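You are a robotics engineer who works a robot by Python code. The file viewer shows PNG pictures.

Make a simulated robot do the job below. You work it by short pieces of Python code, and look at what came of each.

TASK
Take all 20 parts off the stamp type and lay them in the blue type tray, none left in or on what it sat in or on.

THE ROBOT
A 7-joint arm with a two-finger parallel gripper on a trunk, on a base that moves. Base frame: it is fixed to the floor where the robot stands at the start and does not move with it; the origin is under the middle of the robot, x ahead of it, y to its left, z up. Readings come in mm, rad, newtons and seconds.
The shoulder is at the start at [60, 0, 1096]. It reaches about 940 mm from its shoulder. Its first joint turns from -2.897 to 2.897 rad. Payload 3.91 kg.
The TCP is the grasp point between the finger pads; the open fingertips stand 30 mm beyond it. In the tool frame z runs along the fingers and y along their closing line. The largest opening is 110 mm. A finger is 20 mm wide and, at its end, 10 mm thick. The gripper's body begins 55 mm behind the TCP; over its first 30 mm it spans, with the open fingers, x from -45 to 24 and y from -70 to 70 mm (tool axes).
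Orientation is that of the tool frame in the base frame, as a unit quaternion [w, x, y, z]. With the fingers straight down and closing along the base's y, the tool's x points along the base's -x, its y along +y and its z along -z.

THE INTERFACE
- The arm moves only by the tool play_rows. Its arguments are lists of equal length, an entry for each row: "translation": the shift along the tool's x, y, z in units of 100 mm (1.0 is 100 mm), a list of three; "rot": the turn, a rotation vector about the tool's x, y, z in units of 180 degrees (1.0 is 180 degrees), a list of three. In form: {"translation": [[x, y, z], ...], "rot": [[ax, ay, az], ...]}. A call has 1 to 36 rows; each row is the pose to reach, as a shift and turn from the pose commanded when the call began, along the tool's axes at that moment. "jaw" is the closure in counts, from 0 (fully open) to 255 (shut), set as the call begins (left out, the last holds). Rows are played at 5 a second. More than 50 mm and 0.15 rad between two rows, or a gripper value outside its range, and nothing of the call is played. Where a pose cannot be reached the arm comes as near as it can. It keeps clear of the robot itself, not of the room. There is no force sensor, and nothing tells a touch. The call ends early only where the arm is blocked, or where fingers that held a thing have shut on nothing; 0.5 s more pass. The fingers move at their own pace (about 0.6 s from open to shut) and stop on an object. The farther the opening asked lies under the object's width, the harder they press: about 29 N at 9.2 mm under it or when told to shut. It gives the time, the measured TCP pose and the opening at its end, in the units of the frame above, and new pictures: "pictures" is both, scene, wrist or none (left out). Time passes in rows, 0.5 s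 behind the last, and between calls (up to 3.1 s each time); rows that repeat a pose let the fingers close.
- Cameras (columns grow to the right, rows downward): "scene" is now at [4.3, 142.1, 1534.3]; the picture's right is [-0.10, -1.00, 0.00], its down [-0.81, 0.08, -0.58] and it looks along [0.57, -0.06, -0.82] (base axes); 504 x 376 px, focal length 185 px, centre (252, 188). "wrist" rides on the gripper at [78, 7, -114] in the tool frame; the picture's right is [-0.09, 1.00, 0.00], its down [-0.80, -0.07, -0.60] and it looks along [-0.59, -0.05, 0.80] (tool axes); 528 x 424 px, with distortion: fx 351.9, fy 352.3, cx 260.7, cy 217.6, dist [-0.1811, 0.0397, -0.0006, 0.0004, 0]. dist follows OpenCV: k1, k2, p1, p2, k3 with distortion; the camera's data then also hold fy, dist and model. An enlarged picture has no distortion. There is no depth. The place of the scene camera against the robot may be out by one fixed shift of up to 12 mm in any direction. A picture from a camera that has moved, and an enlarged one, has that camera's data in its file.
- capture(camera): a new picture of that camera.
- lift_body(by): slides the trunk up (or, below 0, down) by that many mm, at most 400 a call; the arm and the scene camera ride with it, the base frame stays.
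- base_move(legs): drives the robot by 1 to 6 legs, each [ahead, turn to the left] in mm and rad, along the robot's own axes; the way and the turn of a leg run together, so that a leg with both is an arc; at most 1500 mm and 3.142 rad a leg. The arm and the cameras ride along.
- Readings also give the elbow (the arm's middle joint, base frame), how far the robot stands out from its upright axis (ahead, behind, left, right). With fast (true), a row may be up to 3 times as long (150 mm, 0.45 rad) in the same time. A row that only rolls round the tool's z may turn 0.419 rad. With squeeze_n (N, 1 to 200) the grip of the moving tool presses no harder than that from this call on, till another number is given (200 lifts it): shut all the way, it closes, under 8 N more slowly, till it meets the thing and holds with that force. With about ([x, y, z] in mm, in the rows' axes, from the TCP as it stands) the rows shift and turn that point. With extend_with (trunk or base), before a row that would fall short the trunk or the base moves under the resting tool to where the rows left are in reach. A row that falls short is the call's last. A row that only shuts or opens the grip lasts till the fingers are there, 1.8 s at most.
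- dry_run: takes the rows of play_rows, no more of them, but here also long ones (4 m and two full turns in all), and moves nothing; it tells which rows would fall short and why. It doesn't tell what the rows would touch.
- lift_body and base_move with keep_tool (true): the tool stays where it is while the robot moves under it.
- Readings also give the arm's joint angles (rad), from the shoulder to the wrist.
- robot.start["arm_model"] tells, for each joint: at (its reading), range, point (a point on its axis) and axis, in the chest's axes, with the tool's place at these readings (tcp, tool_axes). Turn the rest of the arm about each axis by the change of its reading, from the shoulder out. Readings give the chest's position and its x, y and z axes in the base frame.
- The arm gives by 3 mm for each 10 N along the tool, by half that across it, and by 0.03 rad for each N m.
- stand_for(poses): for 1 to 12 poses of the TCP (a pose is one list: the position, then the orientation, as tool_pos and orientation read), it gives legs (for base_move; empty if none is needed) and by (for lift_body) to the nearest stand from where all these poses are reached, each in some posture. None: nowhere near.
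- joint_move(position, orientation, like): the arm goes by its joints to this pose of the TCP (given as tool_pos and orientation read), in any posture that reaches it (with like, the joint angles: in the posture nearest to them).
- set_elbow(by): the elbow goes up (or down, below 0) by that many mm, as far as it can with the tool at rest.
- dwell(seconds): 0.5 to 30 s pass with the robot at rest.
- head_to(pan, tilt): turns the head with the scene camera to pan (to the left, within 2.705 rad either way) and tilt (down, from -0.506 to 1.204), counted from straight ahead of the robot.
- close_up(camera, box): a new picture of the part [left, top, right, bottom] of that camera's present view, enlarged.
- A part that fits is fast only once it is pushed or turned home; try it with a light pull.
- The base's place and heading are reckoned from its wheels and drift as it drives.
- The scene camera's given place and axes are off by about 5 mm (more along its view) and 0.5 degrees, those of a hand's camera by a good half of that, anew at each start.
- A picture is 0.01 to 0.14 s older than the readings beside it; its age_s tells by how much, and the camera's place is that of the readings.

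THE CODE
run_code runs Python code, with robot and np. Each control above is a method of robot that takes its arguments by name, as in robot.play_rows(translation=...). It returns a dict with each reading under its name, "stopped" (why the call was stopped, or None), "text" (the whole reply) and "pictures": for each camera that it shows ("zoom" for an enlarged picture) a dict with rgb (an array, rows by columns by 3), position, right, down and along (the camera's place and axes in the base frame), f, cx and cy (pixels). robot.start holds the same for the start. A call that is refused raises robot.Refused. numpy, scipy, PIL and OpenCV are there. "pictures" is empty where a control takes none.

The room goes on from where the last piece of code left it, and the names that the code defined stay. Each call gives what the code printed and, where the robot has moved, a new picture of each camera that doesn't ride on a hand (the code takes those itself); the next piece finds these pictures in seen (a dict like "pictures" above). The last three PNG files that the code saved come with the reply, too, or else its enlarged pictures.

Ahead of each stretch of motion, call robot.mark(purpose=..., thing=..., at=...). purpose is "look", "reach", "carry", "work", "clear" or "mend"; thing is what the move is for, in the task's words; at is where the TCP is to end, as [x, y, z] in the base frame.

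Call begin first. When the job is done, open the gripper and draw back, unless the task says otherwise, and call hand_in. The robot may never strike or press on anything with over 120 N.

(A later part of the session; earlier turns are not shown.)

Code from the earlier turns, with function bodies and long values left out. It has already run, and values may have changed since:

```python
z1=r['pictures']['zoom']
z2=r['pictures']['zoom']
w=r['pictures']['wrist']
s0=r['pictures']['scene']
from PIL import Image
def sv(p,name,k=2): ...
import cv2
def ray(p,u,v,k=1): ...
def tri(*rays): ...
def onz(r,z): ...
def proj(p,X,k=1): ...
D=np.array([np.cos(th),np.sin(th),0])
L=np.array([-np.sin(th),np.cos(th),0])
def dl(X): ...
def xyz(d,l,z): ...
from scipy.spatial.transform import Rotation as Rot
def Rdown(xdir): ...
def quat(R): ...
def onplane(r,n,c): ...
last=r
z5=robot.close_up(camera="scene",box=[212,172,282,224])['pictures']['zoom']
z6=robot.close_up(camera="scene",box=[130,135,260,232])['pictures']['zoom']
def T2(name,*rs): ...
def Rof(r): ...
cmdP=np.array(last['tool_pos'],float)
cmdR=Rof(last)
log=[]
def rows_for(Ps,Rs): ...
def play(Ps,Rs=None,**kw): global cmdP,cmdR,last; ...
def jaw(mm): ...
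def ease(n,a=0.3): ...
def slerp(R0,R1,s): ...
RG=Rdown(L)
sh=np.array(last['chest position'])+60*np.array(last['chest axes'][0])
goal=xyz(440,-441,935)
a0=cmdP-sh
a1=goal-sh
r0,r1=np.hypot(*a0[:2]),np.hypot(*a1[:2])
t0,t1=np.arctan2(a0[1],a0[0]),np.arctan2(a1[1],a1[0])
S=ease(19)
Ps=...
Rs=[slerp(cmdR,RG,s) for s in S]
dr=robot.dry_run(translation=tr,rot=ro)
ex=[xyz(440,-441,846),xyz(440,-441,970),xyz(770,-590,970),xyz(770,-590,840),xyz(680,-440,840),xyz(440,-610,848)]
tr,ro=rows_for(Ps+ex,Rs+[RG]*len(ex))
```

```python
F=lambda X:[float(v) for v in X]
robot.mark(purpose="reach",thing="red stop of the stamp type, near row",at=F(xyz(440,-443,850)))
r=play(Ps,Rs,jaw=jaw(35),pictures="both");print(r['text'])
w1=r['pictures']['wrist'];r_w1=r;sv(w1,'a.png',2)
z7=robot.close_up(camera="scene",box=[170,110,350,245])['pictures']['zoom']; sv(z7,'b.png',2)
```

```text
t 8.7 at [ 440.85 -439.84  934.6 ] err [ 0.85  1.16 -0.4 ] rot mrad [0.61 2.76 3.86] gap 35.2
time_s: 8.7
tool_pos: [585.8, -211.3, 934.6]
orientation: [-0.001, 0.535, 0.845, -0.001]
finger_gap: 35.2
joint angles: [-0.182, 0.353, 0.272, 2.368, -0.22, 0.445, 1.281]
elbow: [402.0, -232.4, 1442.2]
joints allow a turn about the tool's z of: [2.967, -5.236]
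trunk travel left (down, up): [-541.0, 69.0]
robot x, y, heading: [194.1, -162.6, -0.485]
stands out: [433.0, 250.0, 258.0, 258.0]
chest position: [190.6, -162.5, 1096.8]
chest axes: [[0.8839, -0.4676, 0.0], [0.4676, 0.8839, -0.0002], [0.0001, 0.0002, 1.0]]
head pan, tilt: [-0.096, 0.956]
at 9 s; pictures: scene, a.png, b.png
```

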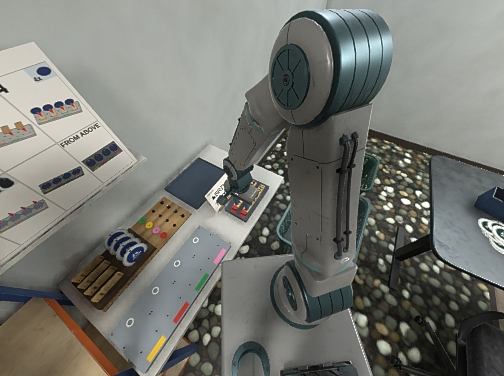

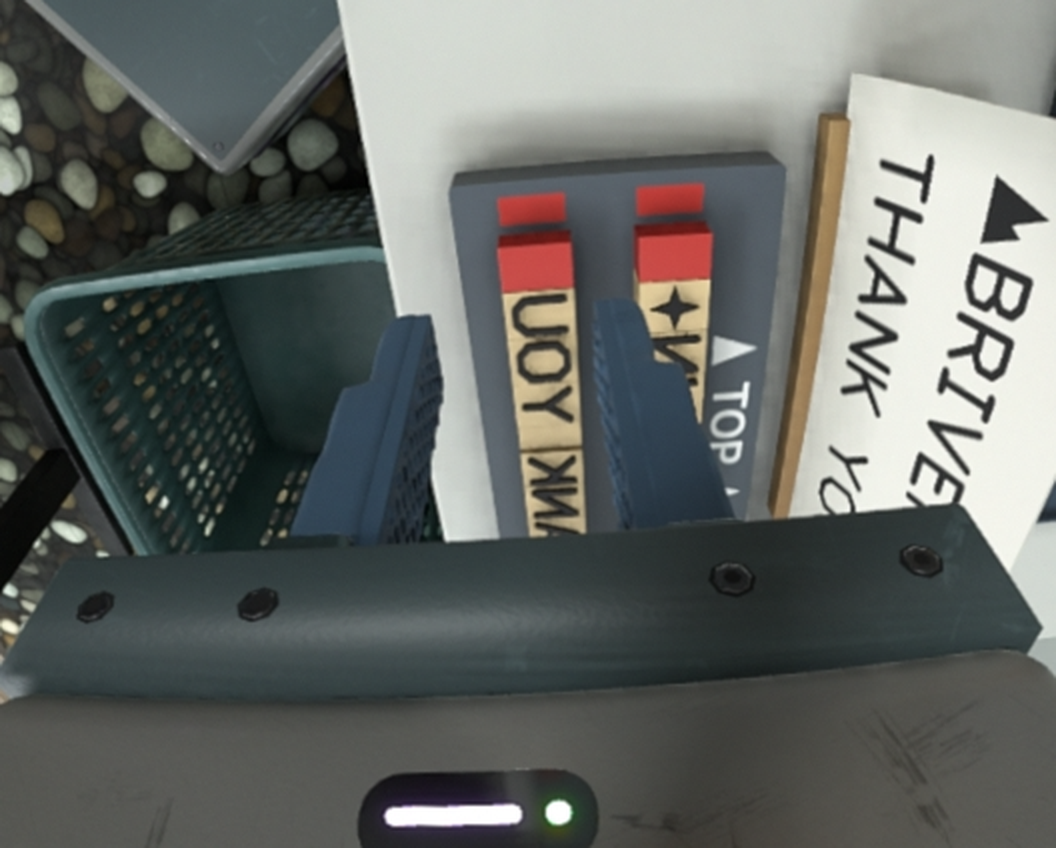

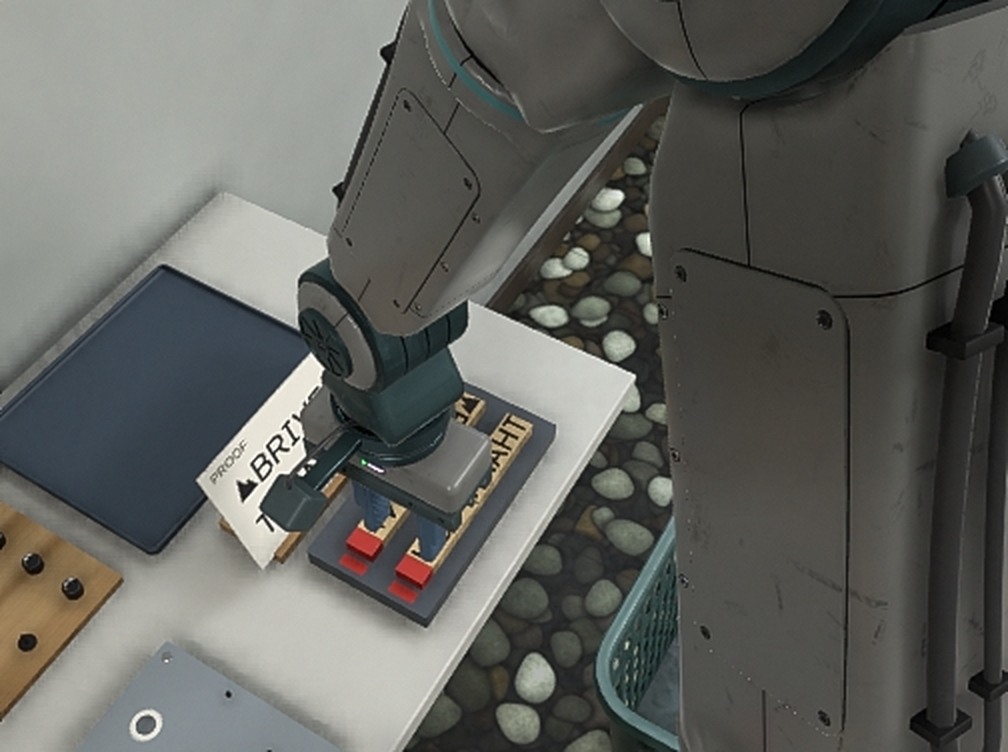

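```python
wa=robot.close_up(camera="wrist",box=[180,60,400,237])['pictures']['zoom']; 
from PIL import ImageDraw
def svm(p,name,pts,k=2,col=(0,255,0)):
    im=Image.fromarray(p['rgb']); im=im.resize((im.width*k,im.height*k),Image.LANCZOS); d=ImageDraw.Draw(im)
    for X in pts:
        u,v=proj(p,X,k); d.line([u-5,v,u+5,v],fill=col); d.line([u,v-5,u,v+5],fill=col)
    im.save(name)
def tips(r):
    P=np.array(r['tool_pos']);R=Rof(r);g=r['finger_gap']/2
    return [P+R@np.array([x,s*y,30]) for x in (-10,10) for y in (g,g+10) for s in (1,-1)]
svm(wa,'a.png',tips(last),3)
z8=robot.close_up(camera="scene",box=[212,172,282,224])['pictures']['zoom']; svm(z8,'b.png',tips(last),3)
```

```text
at 9 s; pictures: a.png, b.png
```

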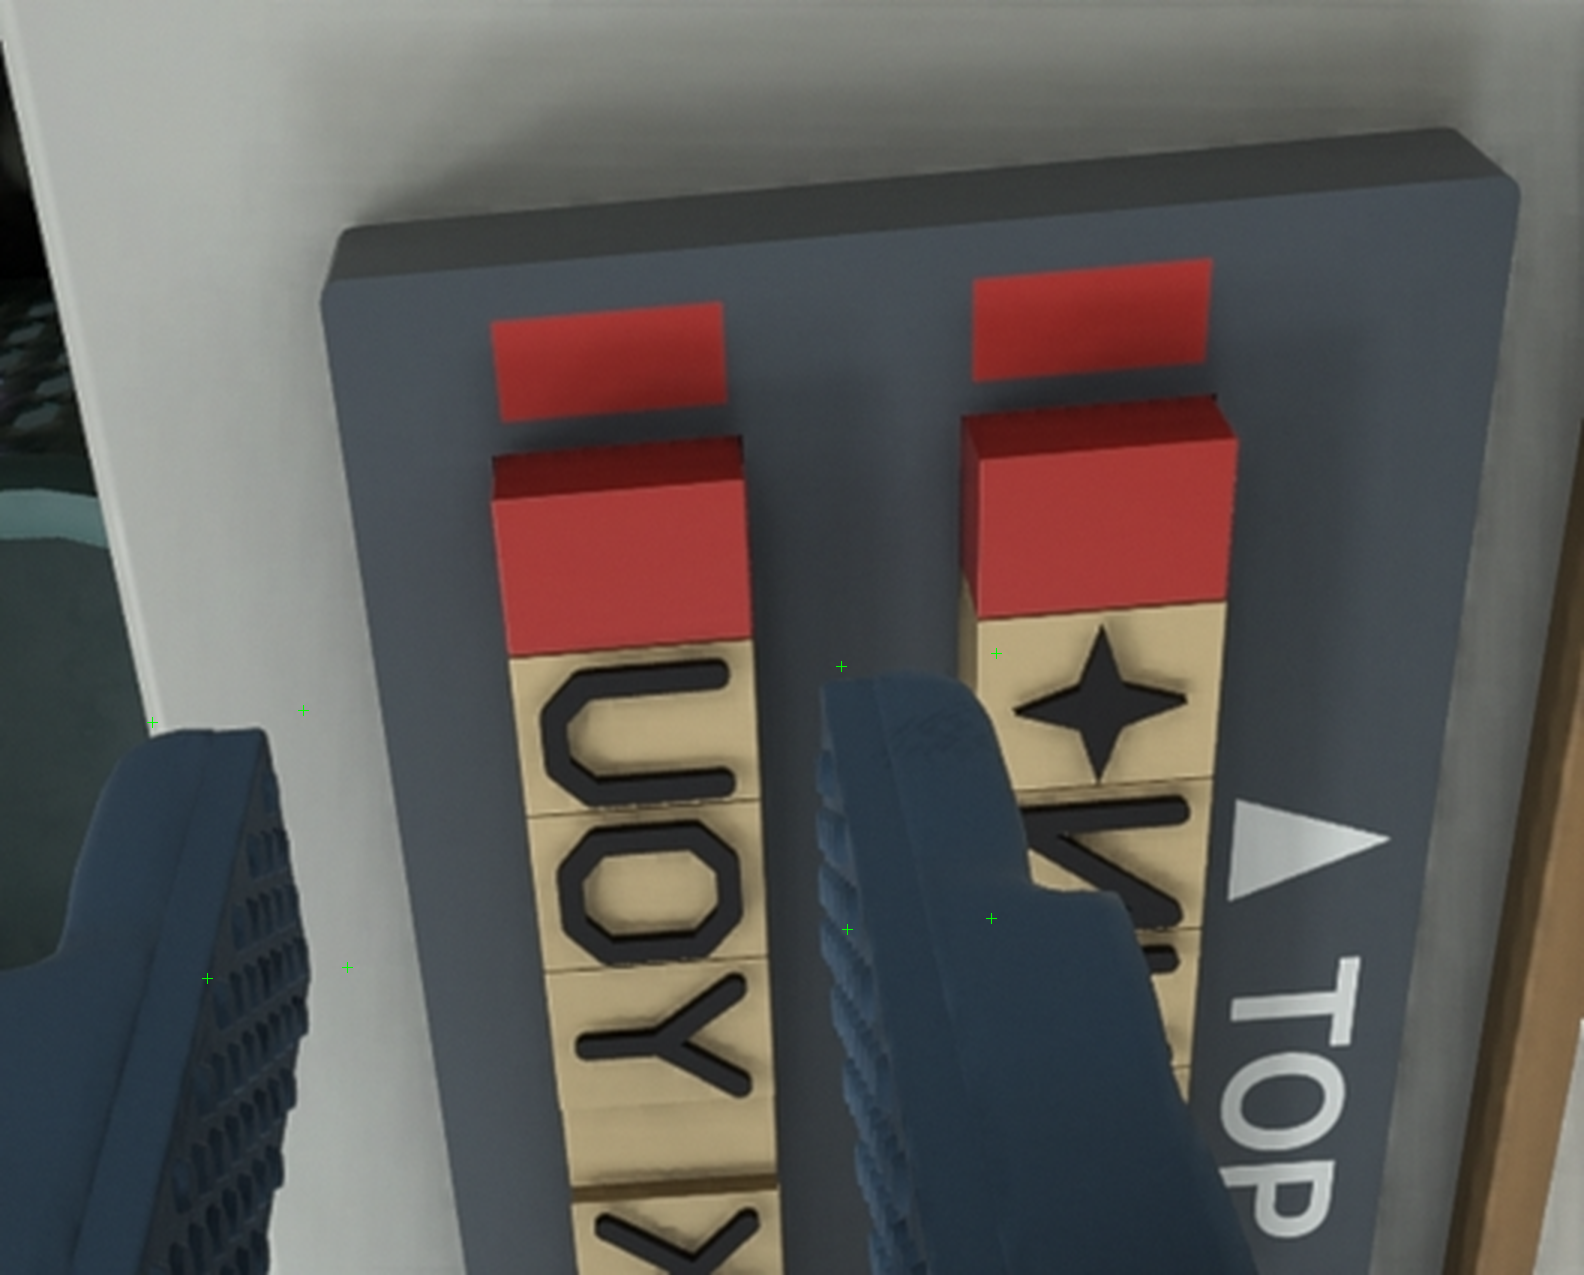

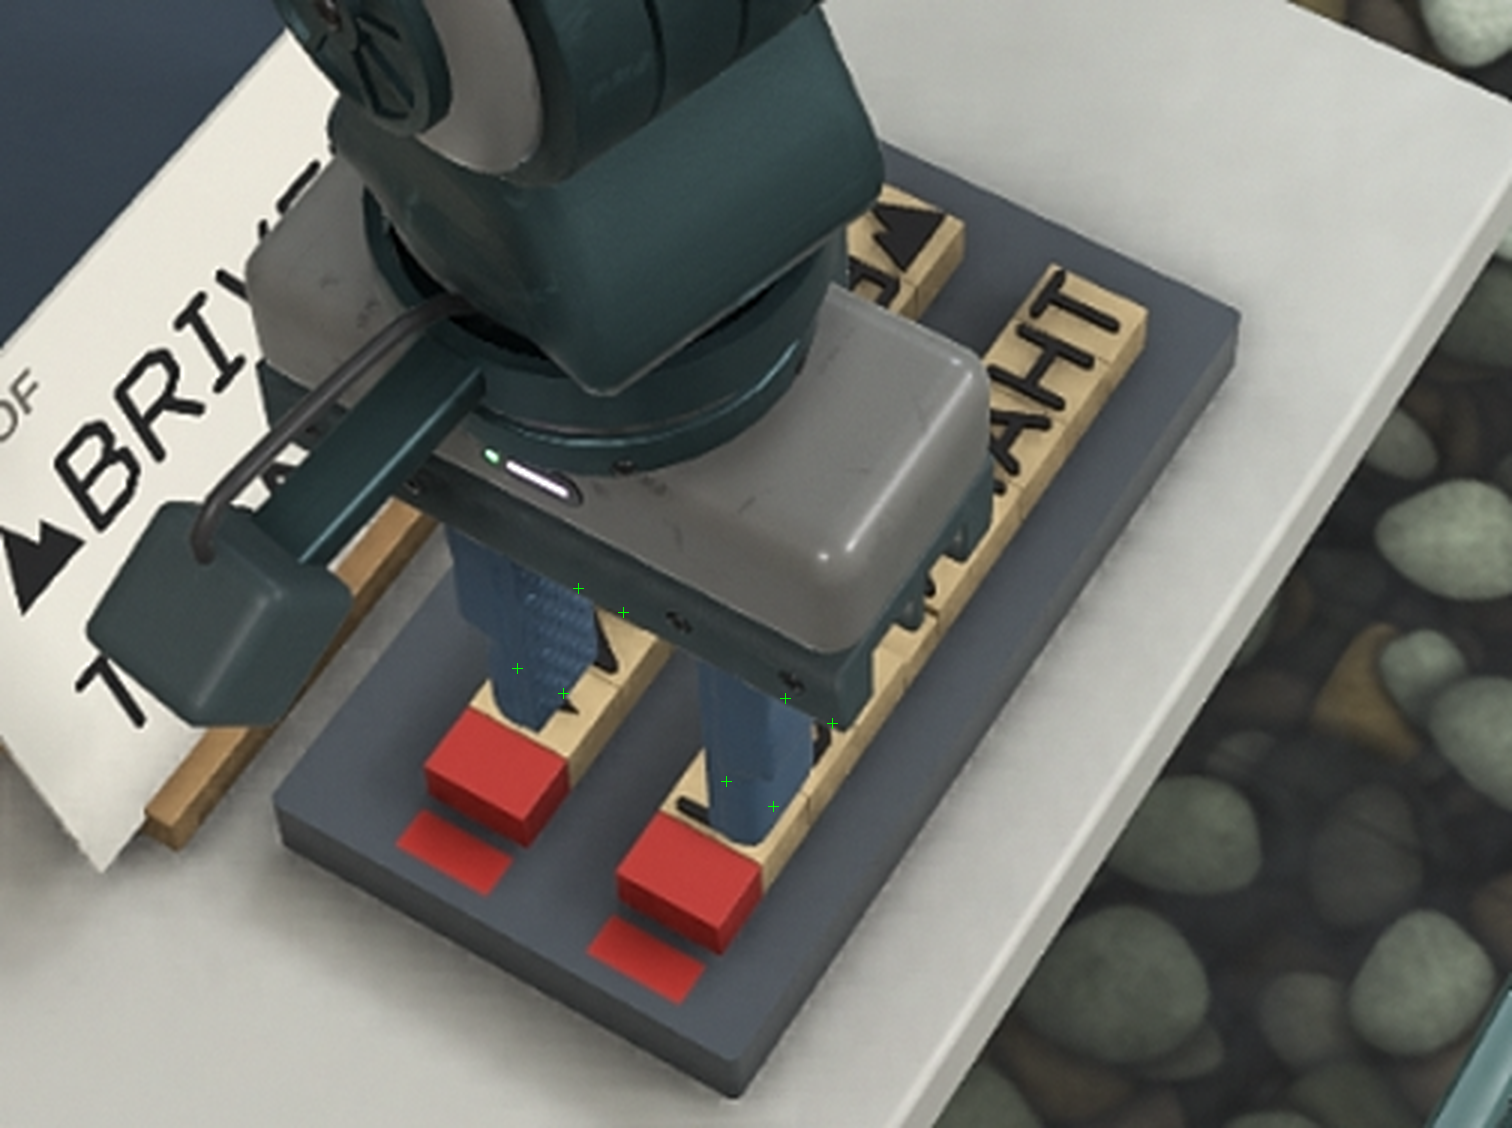

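```python
P=np.array(last['tool_pos']);R=Rof(last)
def tool_ray(p,r,u,v,k):
    o,d=ray(p,u,v,k);P=np.array(r['tool_pos']);R=Rof(r);return R.T@(o-P),R.T@d
for uv in [(265,729),(820,683),(310,985),(832,950)]:
    print(onz(tool_ray(wa,last,*uv,3),30))
print(tool_ray(wa,last,0,0,3)[0])
WOFF=np.array([1.0,2.0,0.5])
def wc(p,r=None):
    r=r or last; q=dict(p);q['position']=p['position']+Rof(r)@WOFF;return q
o,d=ray(z8,535,731,3);X=P+R@np.array([10,17.6,30]);SOFF=(X-o)-d*((X-o)@d);print('SOFF',SOFF)
def sc(p):
    q=dict(p);q['position']=p['position']+SOFF;return q
wac=wc(wa);z5c=sc(z5)
for a,b in [((1237,437),(424,767)),((980,459),(525,821)),((978,619),(567,762)),((1226,600),(469,709)),((744,479),(615,871)),((495,499),(721,928)),((510,657),(762,866)),((752,638),(658,811))]: T2('top',ray(wac,*a,3),ray(z5c,*b,3))
for a,b in [((1213,258),(397,845)),((973,279),(488,897)),((722,301),(586,951)),((491,322),(681,1005))]: T2('mark',ray(wac,*a,3),ray(z5c,*b,3))
```

```text
[  8.9  -20.31  30.  ]
[ 8.94 16.2  30.  ]
[-11.18 -20.46  30.  ]
[-11.56  16.46  30.  ]
[  78.18    6.45 -112.17]
SOFF [ 2.4  -7.55  3.05]
top [ 506.26 -449.3   816.99] [0.08, 0.08]
top [ 480.94 -448.99  818.51] [0.25, 0.25]
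top [ 480.71 -464.53  820.32] [0.22, 0.22]
top [ 506.45 -466.04  816.73] [0.39, 0.39]
top [ 457.61 -447.36  822.79] [0.2, 0.2]
top [ 433.2  -448.31  820.89] [0.44, 0.44]
top [ 433.13 -463.92  822.65] [0.06, 0.06]
top [ 457.68 -463.52  823.01] [0.14, 0.14]
mark [ 505.08 -435.61  805.79] [0.49, 0.49]
mark [ 481.33 -434.77  808.2 ] [0.33, 0.33]
mark [ 456.62 -434.    810.96] [0.35, 0.35]
mark [ 433.94 -434.2   810.53] [0.31, 0.31]
at 9 s; pictures: none, as the robot has not moved
```

```python
def line(goal,n,R=None):
    S=ease(n);return [cmdP+(goal-cmdP)*s for s in S],[slerp(cmdR,cmdR if R is None else R,s) for s in S]
r=play(*line(xyz(443,-448,878),3),pictures="wrist");r_w2=r
wb=robot.close_up(camera="wrist",box=[160,70,460,311])['pictures']['zoom'];wbc=wc(wb)
svm(wbc,'a.png',tips(last),3)
print(tool_ray(wb,last,0,0,3)[0])
z9=robot.close_up(camera="scene",box=[212,172,282,224])['pictures']['zoom']; svm(sc(z9),'b.png',tips(last),3)
```

```text
t 9.6 at [ 442.61 -449.28  878.2 ] err [-0.39 -1.28  0.2 ] rot mrad [1.23 5.52 3.86] gap 35.2
[  80.27    8.42 -112.65]
at 10 s; pictures: scene, a.png, b.png
```

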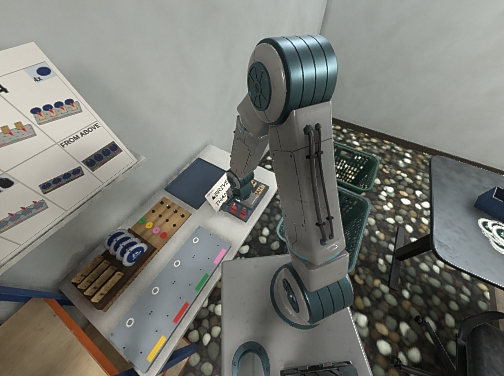

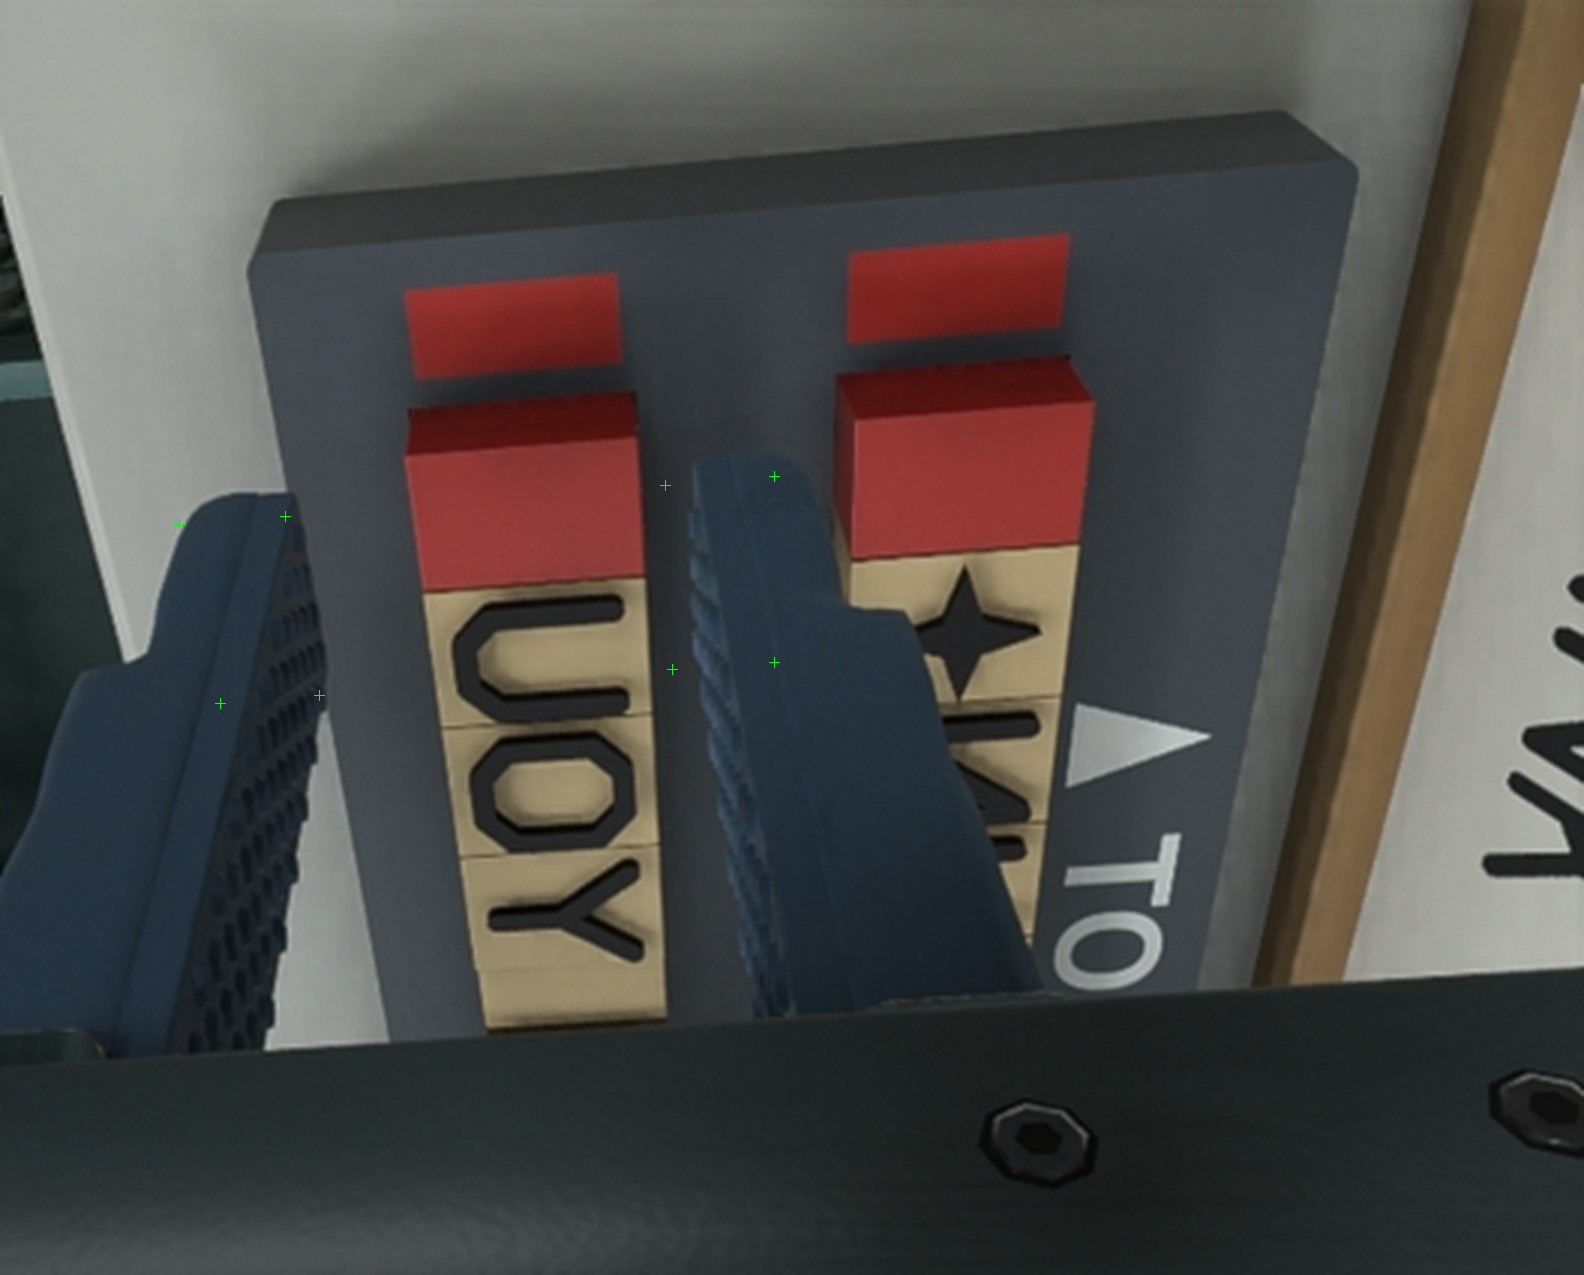

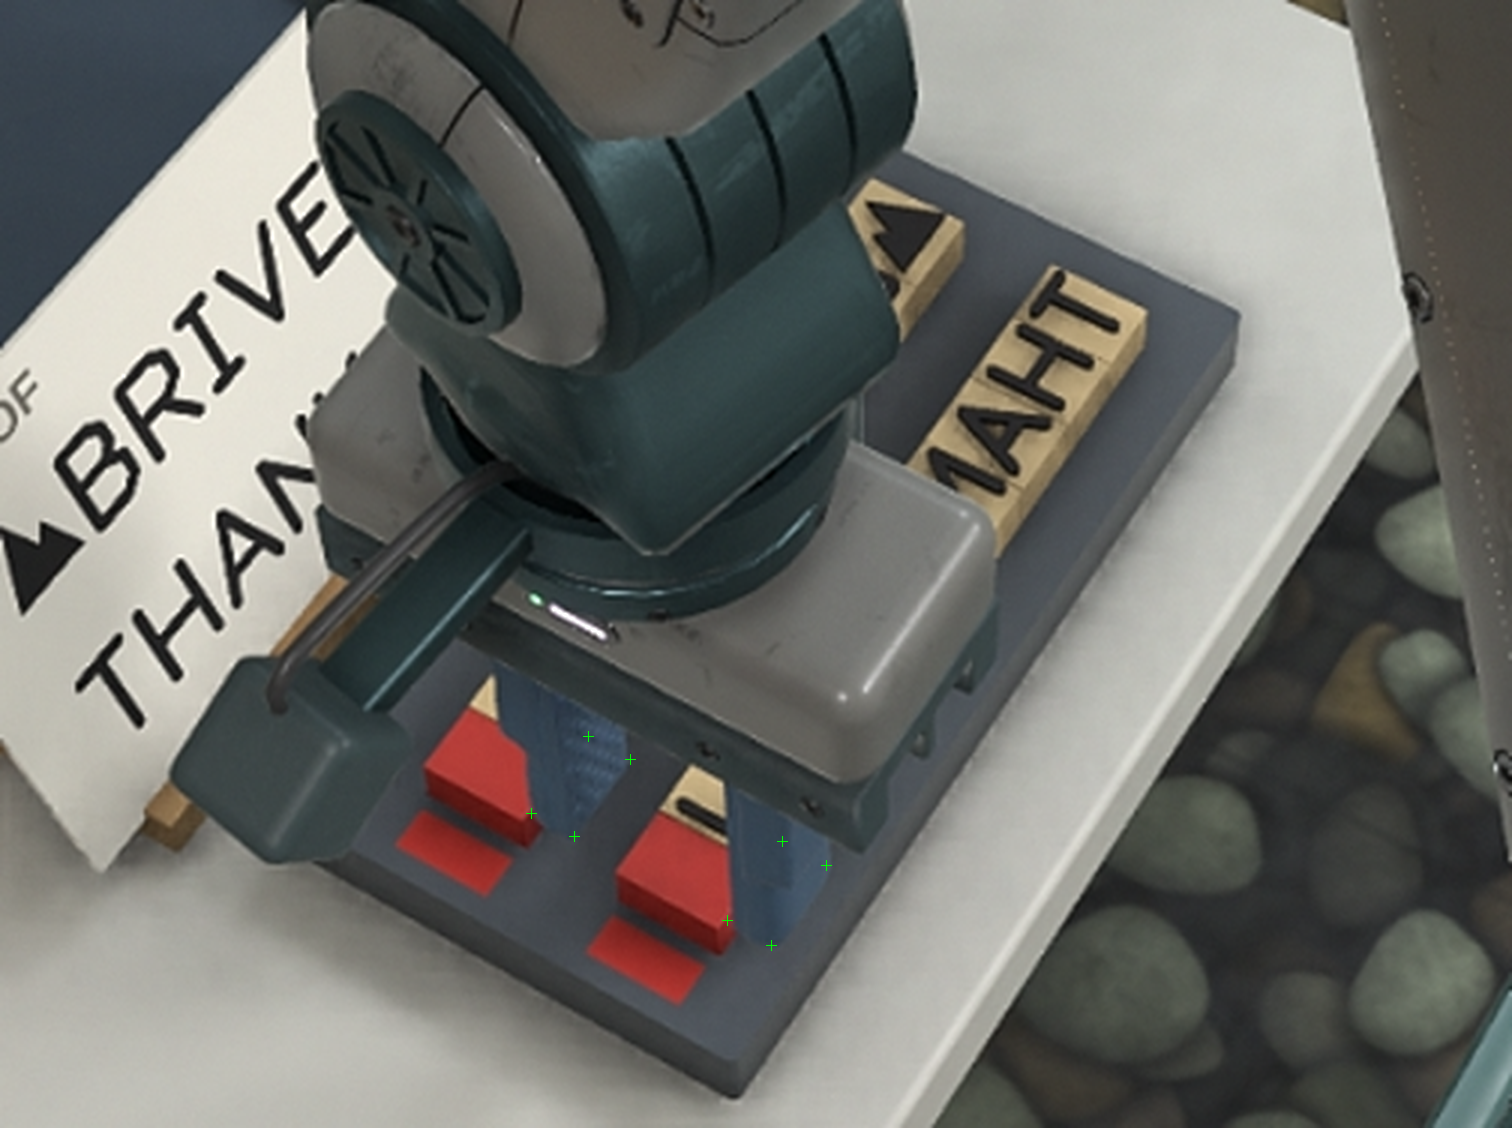

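```python
def camR(p): return np.stack([p['right'],p['down'],p['along']],1)
for p,lg in [(wa,log[0]),(wb,log[1])]:
    print('cam in cmd frame',lg[1].T@(p['position']-lg[0]), 'in meas frame',lg[3].T@(p['position']-lg[2]))
    print(Rot.from_matrix(lg[1].T@camR(p)).as_rotvec()*1000,Rot.from_matrix(lg[3].T@camR(p)).as_rotvec()*1000)
R0=Rof(robot.start);print('start',R0.T@(w['position']-np.array(robot.start['tool_pos'])),Rot.from_matrix(R0.T@camR(w)).as_rotvec()*1000)
A=[(1237,437),(980,459),(978,619),(1226,600),(744,479),(495,499),(510,657),(752,638),(529,818),(761,799),(545,971),(769,956)]
B=[(1094,401),(854,419),(851,560),(1080,543),(638,437),(406,455),(424,593),(645,577),(444,729),(652,714),(461,856),(660,844)]
for a,b in zip(A,B): T2('top',ray(wa,*a,3),ray(wb,*b,3))
A2=[(1213,258),(973,279),(722,301),(491,322),(503,423),(728,403),(973,382),(1206,361),(1391,838),(1237,799),(1228,901)]
B2=[(1070,233),(849,253),(617,272),(405,291),(417,380),(623,362),(847,344),(1061,326),(1212,736),(1077,703),(1066,788)]
for a,b in zip(A2,B2): T2('mark',ray(wa,*a,3),ray(wb,*b,3))
for z in (846,848,850,852):print('tips',z,[dl(onz(ray(wb,*uv,3),z)) for uv in [(295,492),(694,459),(328,680)]])
```

```text
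cam in cmd frame [  79.3     7.31 -111.8 ] in meas frame [  78.18    6.45 -112.17]
[-479.43 -527.53 1593.66] [-481.26 -527.06 1598.16]
cam in cmd frame [  78.88    8.34 -112.9 ] in meas frame [  80.27    8.42 -112.65]
[-475.26 -527.98 1591.87] [-479.66 -525.84 1597.18]
start [  77.86    8.13 -113.17] [-478.87 -524.7  1600.49]
top [ 503.6  -447.58  822.82] [0.88, 0.88]
top [ 480.61 -452.47  811.39] [0.63, 0.63]
top [ 479.99 -467.7   816.31] [0.63, 0.63]
top [ 504.12 -464.72  822.06] [0.92, 0.92]
top [ 456.63 -454.68  806.53] [0.38, 0.38]
top [ 430.38 -452.79  811.  ] [0.14, 0.14]
top [ 430.57 -468.83  814.59] [0.06, 0.06]
top [ 456.45 -469.08  814.06] [0.39, 0.39]
top [ 430.94 -487.02  816.65] [0.15, 0.15]
top [ 456.48 -486.44  817.29] [0.35, 0.35]
top [ 431.1  -505.57  818.7 ] [0.25, 0.25]
top [ 456.61 -505.5   818.92] [0.43, 0.43]
mark [ 503.02 -434.29  809.9 ] [0.95, 0.95]
mark [ 481.62 -438.58  797.44] [0.77, 0.77]
mark [ 455.93 -444.57  779.58] [0.23, 0.23]
mark [ 430.49 -441.27  790.01] [0.22, 0.22]
mark [ 430.9  -451.14  793.49] [0.14, 0.14]
mark [ 455.87 -453.37  787.18] [0.29, 0.29]
mark [ 481.74 -449.37  797.46] [0.71, 0.71]
mark [ 503.26 -444.69  809.27] [0.89, 0.89]
mark [ 527.22 -499.78  811.74] [0.84, 0.84]
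mark [ 510.16 -494.51  809.87] [0.82, 0.82]
mark [ 510.01 -507.47  810.43] [0.78, 0.78]
tips 846 [array([ 423.52, -439.34,  846.  ]), array([ 460.86, -439.01,  846.  ]), array([ 423.47, -460.32,  846.  ])]
tips 848 [array([ 423.91, -438.37,  848.  ]), array([ 460.73, -438.05,  848.  ]), array([ 423.86, -459.06,  848.  ])]
tips 850 [array([ 424.29, -437.4 ,  850.  ]), array([ 460.59, -437.08,  850.  ]), array([ 424.24, -457.8 ,  850.  ])]
tips 852 [array([ 424.68, -436.43,  852.  ]), array([ 460.46, -436.12,  852.  ]), array([ 424.63, -456.54,  852.  ])]
at 10 s; pictures: none, as the robot has not moved
```

```python
from scipy.optimize import least_squares
# stamp model: origin = near row centre, seam red/U, top plane.  params: d,l,z,yaw,W,rowp,pitch,redw,hh,m0,m1,mw,endl, holder d0,d1,l0,l1
def smodel(q):
    d0,l0,z0,yaw,W,rp,pt,rw,hh,m0,m1,mw,el,h0,h1,h2,h3=q
    h=W/2
    M=dict(f0=(rp+h,rw,0),f1=(rp-h,rw,0),f2=(rp-h,0,0),f3=(rp+h,0,0),n0=(h,rw,0),n1=(-h,rw,0),n2=(-h,0,0),n3=(h,0,0),
      u0=(-h,-pt,0),u1=(h,-pt,0),o0=(-h,-2*pt,0),o1=(h,-2*pt,0),
      m0=(rp+mw/2,m1,-hh),m1=(rp-mw/2,m1,-hh),m2=(mw/2,m1,-hh),m3=(-mw/2,m1,-hh),m4=(-mw/2,m0,-hh),m5=(mw/2,m0,-hh),m6=(rp-mw/2,m0,-hh),m7=(rp+mw/2,m0,-hh),
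      e0=(rp+h,el,0),e1=(rp-h,el,0),e2=(h,el,0),e3=(-h,el,0),
      b0=(rp+h,rw,-hh),b1=(rp-h,rw,-hh),b2=(h,rw,-hh),b3=(-h,rw,-hh),
      h0=(h1,h2,-hh),h1=(h0,h2,-hh),h2=(h0,h3,-hh),h3=(h1,h3,-hh))
    c,s=np.cos(yaw),np.sin(yaw)
    return {k:xyz(d0+c*a-s*b,l0+s*a+c*b,z0+z) for k,(a,b,z) in M.items()}
tk='f0 f1 f2 f3 n0 n1 n2 n3 u0 u1 o0 o1'.split();mk=['m%d'%i for i in range(8)]
oa=dict(zip(tk,A));oa.update(zip(mk,A2));oa.update(b0=(1214,399),b1=(964,418),b2=(740,438),b3=(496,459))
ob=dict(zip(tk,B));ob.update(zip(mk,B2));ob.update(b0=(1069,359),b1=(838,376),b2=(633,395),b3=(411,412))
o5=dict(zip(tk[:8]+['e0','e1','e2','e3'],[(424,767),(525,821),(567,762),(469,709),(615,871),(721,928),(762,866),(658,811),(872,179),(964,223),(1052,264),(1146,310)]))
o5.update(zip(mk,[(397,845),(488,897),(586,951),(681,1005)]));o5.update(h0=(270,801),h1=(738,1066),h2=(1243,313),h3=(811,107))
o1=dict(zip(tk[:8]+['e0','e1','e2','e3'],[(193,331),(246,390),(291,362),(238,305),(305,441),(366,504),(411,478),(352,414),(671,97),(729,148),(792,199),(853,252)]));o1.update(h0=(66,324),h1=(337,595),h2=(923,291),h3=(636,50),b0=(182,355),b1=(238,416),b2=(294,466),b3=(358,530))
def adj(p,dp,dr):
    q=dict(p);R=Rot.from_rotvec(dr).as_matrix();q['position']=p['position']+dp
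    for k in('right','down','along'):q[k]=R@p[k]
    return q
def res(x):
    M=smodel(x[:17]);wo,wr,so,sr=x[17:29].reshape(4,3);n=x[29:53].reshape(8,3);od=x[53:56];hg=x[56]
    out=[wo/2,wr/.004,so/8,sr/.007,od/[4,4,.006],[(hg-17.7)/.4]]
    for i,(p,o,tp,sp,stp) in enumerate([(wa,oa,[(265,729),(820,683)],z8,(535,731)),(wb,ob,[(295,492),(694,459)],z9,(574,837))]):
        dp,dr_=n[2*i],n[2*i+1]
        Rt=Rot.from_rotvec(dr_).as_matrix()@log[i][3];Pt=(log[i][0]+log[i][2])/2+dp
        Rc=Rt@Rot.from_rotvec(wr).as_matrix()@RC0
        c=dict(p,position=Pt+Rt@(C0+wo),right=Rc[:,0],down=Rc[:,1],along=Rc[:,2])
        out+=[dp/.6,dr_/.002,(Pt+Rt@C0-p['position'])/.8]
        out+=[(proj(c,M[k],3)-v)/1.5 for k,v in o.items()]
        out+=[(proj(c,Pt+Rt@[10,s*hg,30],3)-v)/5 for s,v in zip((-1,1),tp)]
        out+=[(proj(adj(sp,so,sr),Pt+Rt@[10,hg,30],3)-stp)/3]
    c=adj(z5,so,sr);out+=[(proj(c,M[k],3)-v)/2 for k,v in o5.items()]
    Rb=Rot.from_rotvec([0,0,.485]).as_matrix()
    c=adj(z1,Rb@so+[od[0],od[1],0],Rb@sr+[0,0,od[2]]);out+=[(proj(c,M[k],2)-v)/2 for k,v in o1.items()]
    out+=[n[4:].ravel()]
    return np.concatenate([np.ravel(o) for o in out])
C0=np.array([78.4,7.4,-113.5]);RC0=Rot.from_rotvec([-.480,-.526,1.5985]).as_matrix()
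x0=np.r_[[445,-464,822,0,24,47,18,16,12,20,30,23,-160,-26,85,35,-175],np.zeros(39),17.7]
sol=least_squares(res,x0,x_scale='jac');cov=np.linalg.inv(sol.jac.T@sol.jac)
np.set_printoptions(precision=3,suppress=True,linewidth=160)
print(sol.cost,len(sol.fun));print(sol.x[:17]);print(np.sqrt(np.diag(cov))[:17]);print(sol.x[17:29].reshape(4,3),sol.x[29:41].reshape(4,3),sol.x[53:])
```

```text
53.563583392293054 234
[ 444.587 -461.725  826.302    0.004   24.09    46.12    18.396   16.13    11.048   19.732   29.528   22.259 -158.651  -27.349   84.751   34.732 -176.055]
[0.43  0.802 1.48  0.003 0.164 0.301 0.14  0.128 0.175 0.163 0.214 0.163 1.043 0.325 0.605 0.355 1.182]
[[-0.743  1.416  2.27 ]
 [ 0.003  0.005  0.   ]
 [ 5.145 -7.913  0.206]
 [ 0.002  0.001 -0.003]] [[-0.316  0.332 -0.416]
 [-0.     0.001  0.001]
 [ 0.113  0.25  -0.398]
 [-0.     0.    -0.001]] [-2.683  0.507  0.006 18.073]
at 10 s; pictures: none, as the robot has not moved
```

```python
SM=sol.x[:17].copy();WO,WR,SO,SR=sol.x[17:29].reshape(4,3)
def wc(p):
    Rt=camR(p)@RC0.T; Rc=Rt@Rot.from_rotvec(WR).as_matrix()@RC0
    return dict(p,position=p['position']+Rt@WO,right=Rc[:,0],down=Rc[:,1],along=Rc[:,2])
def sc(p): return adj(p,SO,SR)
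r=play(*line(xyz(444.5,-448.5,848.3),3),pictures="wrist")
wz_=wc(robot.close_up(camera="wrist",box=[160,70,400,263])['pictures']['zoom'])
M=smodel(SM);svm(wz_,'a.png',[M[k] for k in tk],2)
```

```text
t 10.5 at [ 443.488 -448.588  847.8  ] err [-1.012 -0.088 -0.5  ] rot mrad [0.615 2.761 3.861] gap 35.2
at 11 s; pictures: scene, a.png
```

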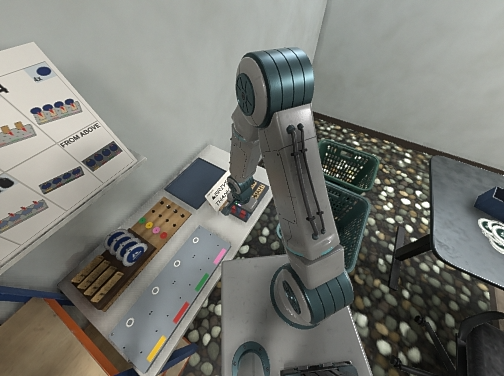

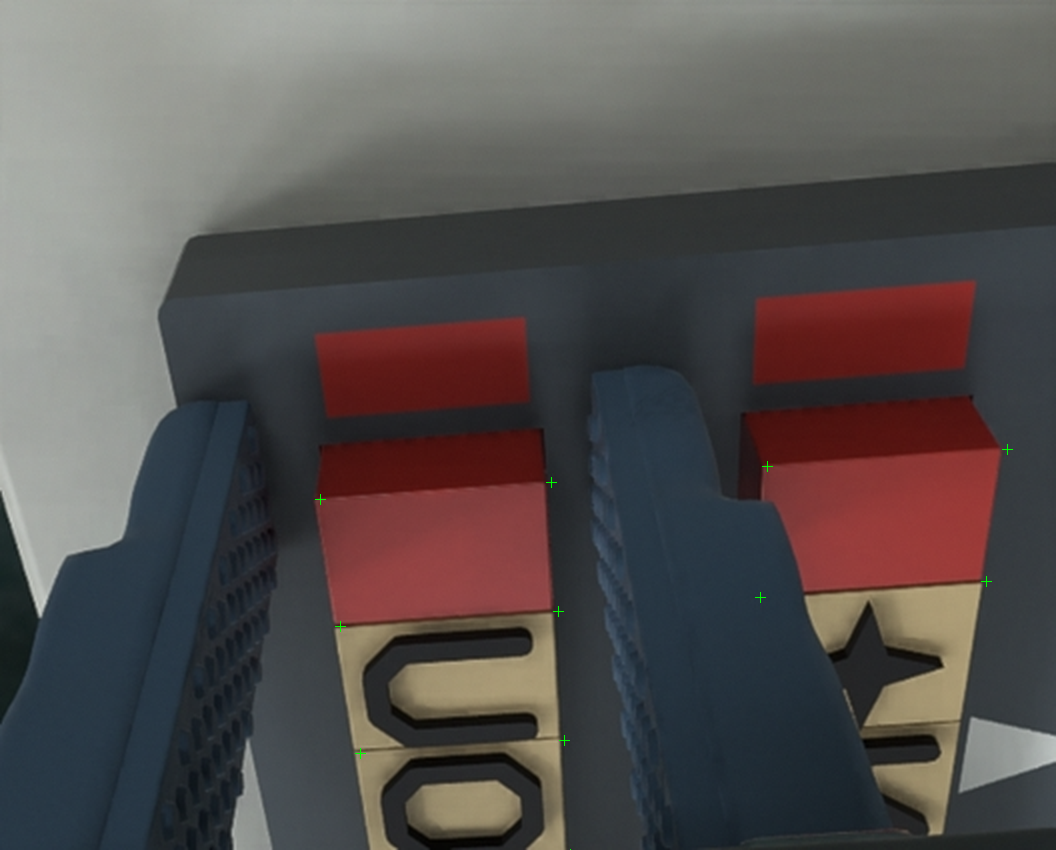

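```python
g=xyz(445.2,-448.5,848.3)
r=play([g],jaw=255)
wg=wc(robot.close_up(camera="wrist",box=[160,70,400,263])['pictures']['zoom']);sv(wg,'a.png',2)
robot.mark(purpose="carry",thing="red stop, to the blue type tray",at=F(xyz(765,-585,835)))
r=play(*line(g+[0,0,30],4))
wl=wc(robot.close_up(camera="wrist",box=[160,70,400,263])['pictures']['zoom']);svm(wl,'b.png',[M[k] for k in tk[:4]+mk],2)
zz=sc(robot.close_up(camera="scene",box=[212,172,282,224])['pictures']['zoom']); sv(zz,'c.png',2)
```

```text
t 11.1 at [ 443.899 -448.891  847.9  ] err [-1.301 -0.391 -0.4  ] rot mrad [0.615 2.761 3.861] gap 22.8
t 12.4 at [ 445.562 -447.461  878.2  ] err [ 0.362  1.039 -0.1  ] rot mrad [0.615 2.761 3.861] gap 22.8
at 12 s; pictures: scene, a.png, b.png, c.png
```

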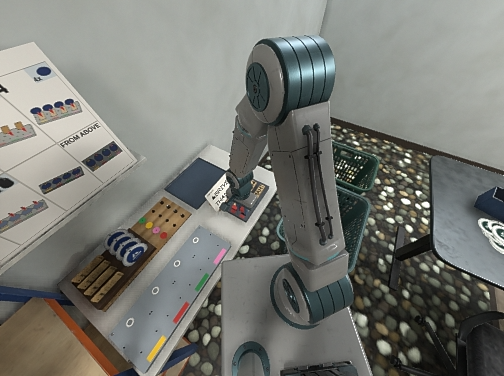

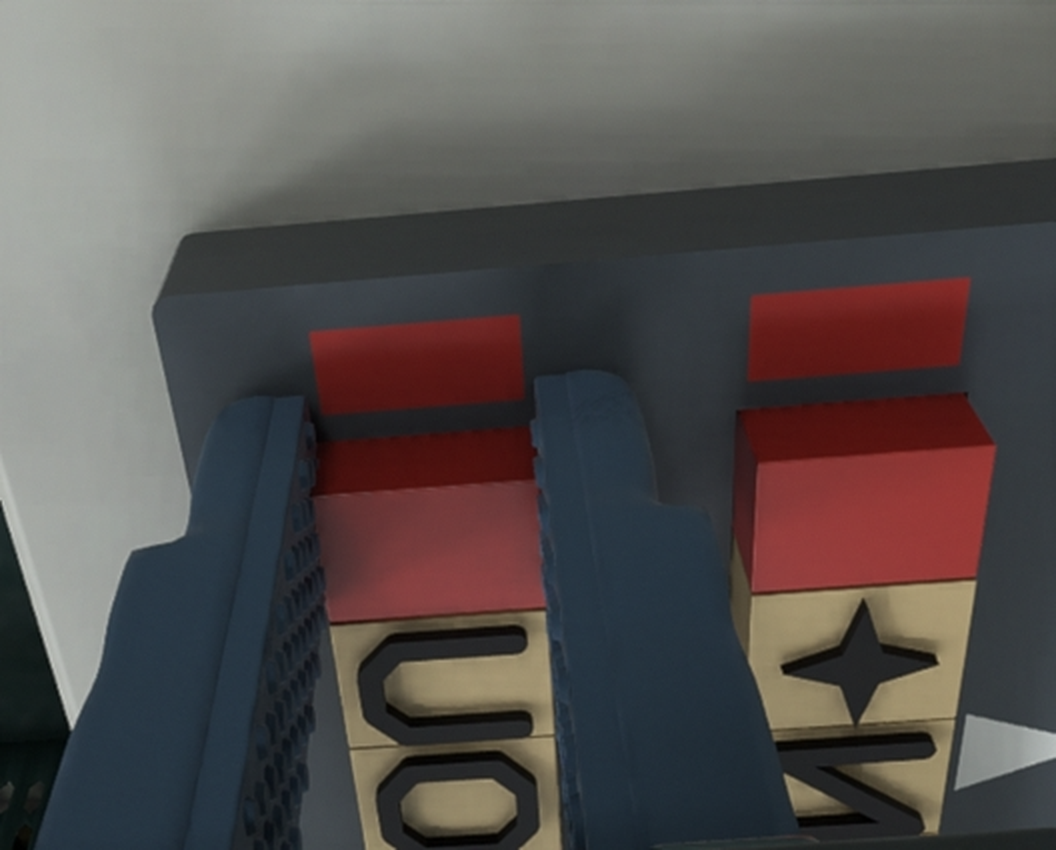

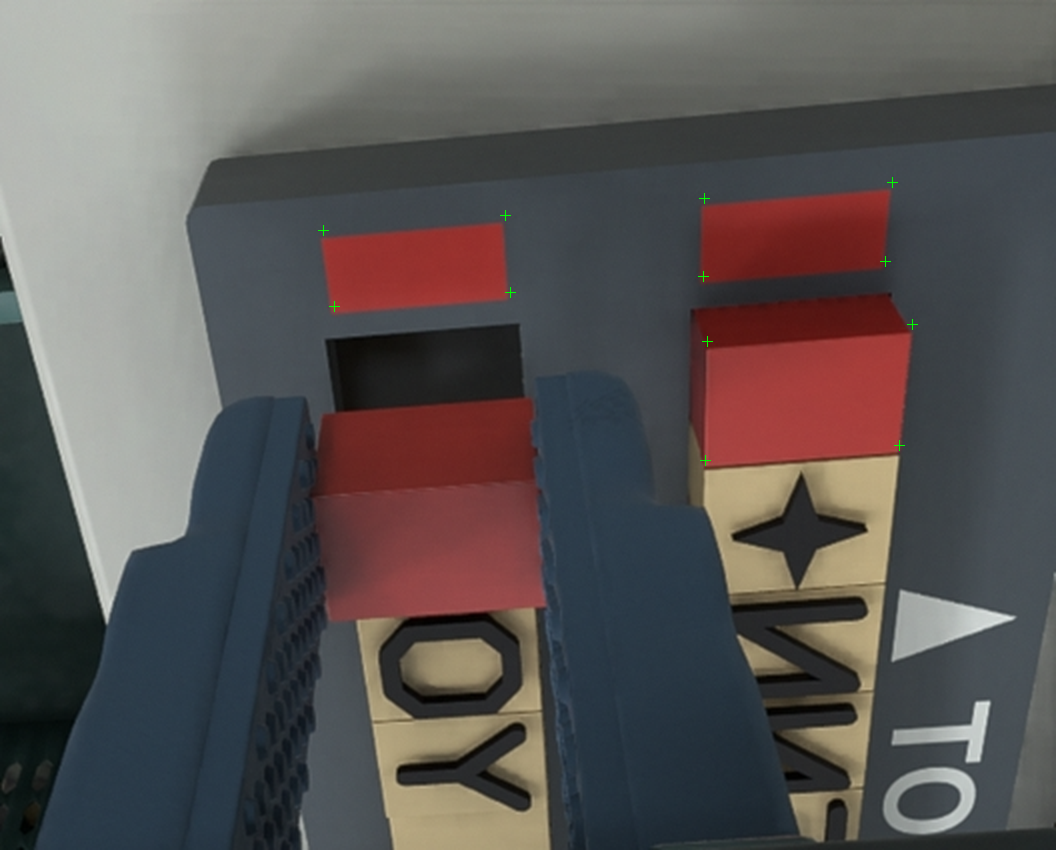

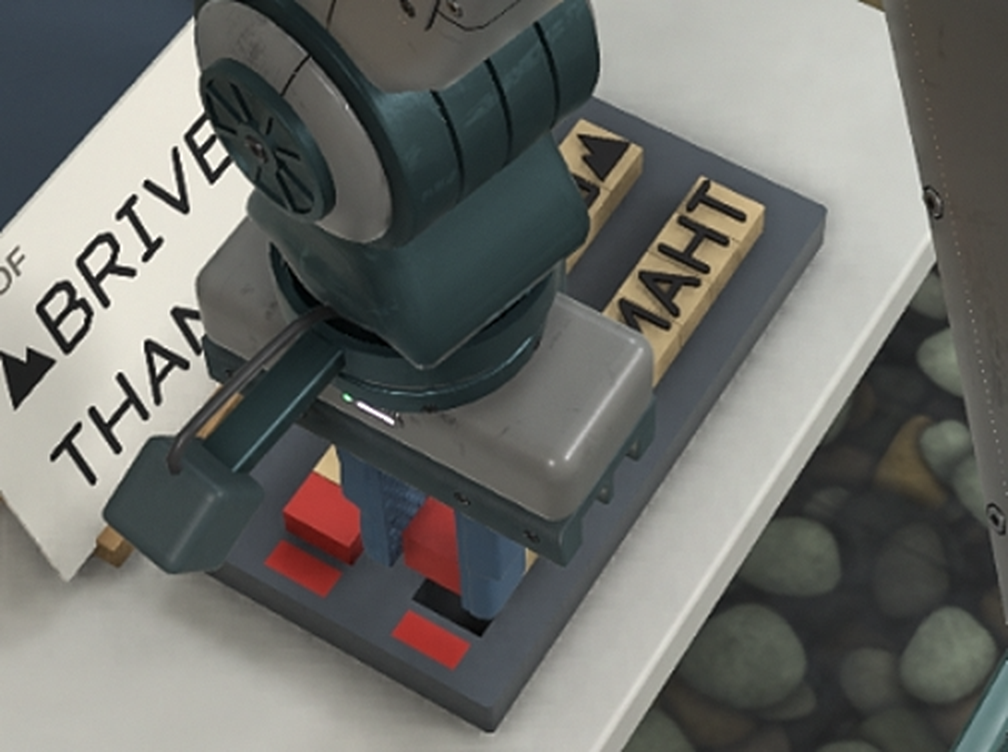

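```python
od=sol.x[53:56];Rb=Rot.from_rotvec([0,0,.485]).as_matrix()
def sc0(p): return adj(p,Rb@SO+[od[0],od[1],0],Rb@SR+[0,0,od[2]])
top=dl(onz(ray(wl,428,489,2),826.3+30));print('top',top,'bottom',dl(onplane(ray(wl,428,405,2),L,top[1])))
print('holder bottom',dl(onplane(ray(wc(wb),780,154,3),L,SM[1]+SM[15])),dl(onplane(ray(sc(z5),737,1102,3),L,SM[1]+SM[15])))
z2c,z6c=sc0(z2),sc(z6)
T2('card top',ray(z2c,552,410,2),ray(z6c,868,712,3));T2('card bot',ray(z2c,578,680,2),ray(z6c,1006,897,3),ray(wc(w1),852,73,2))
for a,b in [((95,272),(398,630)),((368,576),(778,866)),((568,86),(800,259))]: T2('tray',ray(z2c,*a,2),ray(z6c,*b,3));print('   ',dl(onz(ray(z6c,*b,3),805)))
T2('ledge',ray(sc0(s0),528,190,2),ray(z6c,178,258,3))
print('table back',[dl(onz(ray(z6c,*p,3),797)) for p in [(925,110),(0,945),(300,680)]])
print('card top right',dl(onz(ray(z6c,1217,329,3),906)))
def rectify(p,d0,d1,l0,l1,z,k=7):
    ls=l0-np.arange(int((l0-l1)*k))/k; ds=d1-np.arange(int((d1-d0)*k))/k
    G=ds[:,None,None]*D+ls[None,:,None]*L+np.array([0,0,z])
    uv=proj(p,G).astype(np.float32)
    im=Image.fromarray(cv2.remap(p['rgb'],uv[...,0],uv[...,1],cv2.INTER_CUBIC));dr=ImageDraw.Draw(im)
    for l in range(int(l0),int(l1),-1):
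        if l%5==0:
            x=(l0-l)*k;dr.line([x,0,x,12 if l%10==0 else 6],fill=(0,255,0));dr.line([x,im.height,x,im.height-8],fill=(0,255,0))
            if l%(10 if k>4 else 20)==0: dr.text((x-10,14),str(-l),fill=(0,255,0))
    for d_ in range(int(d0),int(d1)):
        if d_%10==0: y=(d1-d_)*k;dr.line([0,y,8,y],fill=(0,255,0));dr.text((10,y-5),str(d_),fill=(0,255,0))
    return im
rectify(sc(z5),420,515,-435,-635,826.3).save('a.png')
rectify(wc(wa),420,515,-435,-635,826.3).save('b.png')
```

```text
top [ 445.448 -445.852  856.3  ] bottom [ 445.188 -445.852  836.886]
holder bottom [ 475.443 -426.992  792.279] [ 417.327 -426.992  797.645]
card top [ 594.724 -399.284  903.397] [0.49, 0.49]
card bot [ 553.205 -399.534  805.097] [0.62, 1.5, 0.91]
tray [ 847.969 -368.653  801.215] [0.6, 0.6]
    [ 845.446 -367.396  805.   ]
tray [ 640.129 -366.014  800.77 ] [0.09, 0.09]
    [ 637.806 -364.766  805.   ]
tray [ 845.204 -616.896  804.311] [0.65, 0.65]
    [ 843.871 -616.59   805.   ]
ledge [ 751.518 -342.887 1092.523] [0.98, 0.98]
table back [array([ 865.591, -733.876,  797.   ]), array([ 871.731, -187.892,  797.   ]), array([ 867.876, -330.972,  797.   ])]
card top right [ 591.767 -608.849  906.   ]
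at 12 s; pictures: a.png, b.png
```

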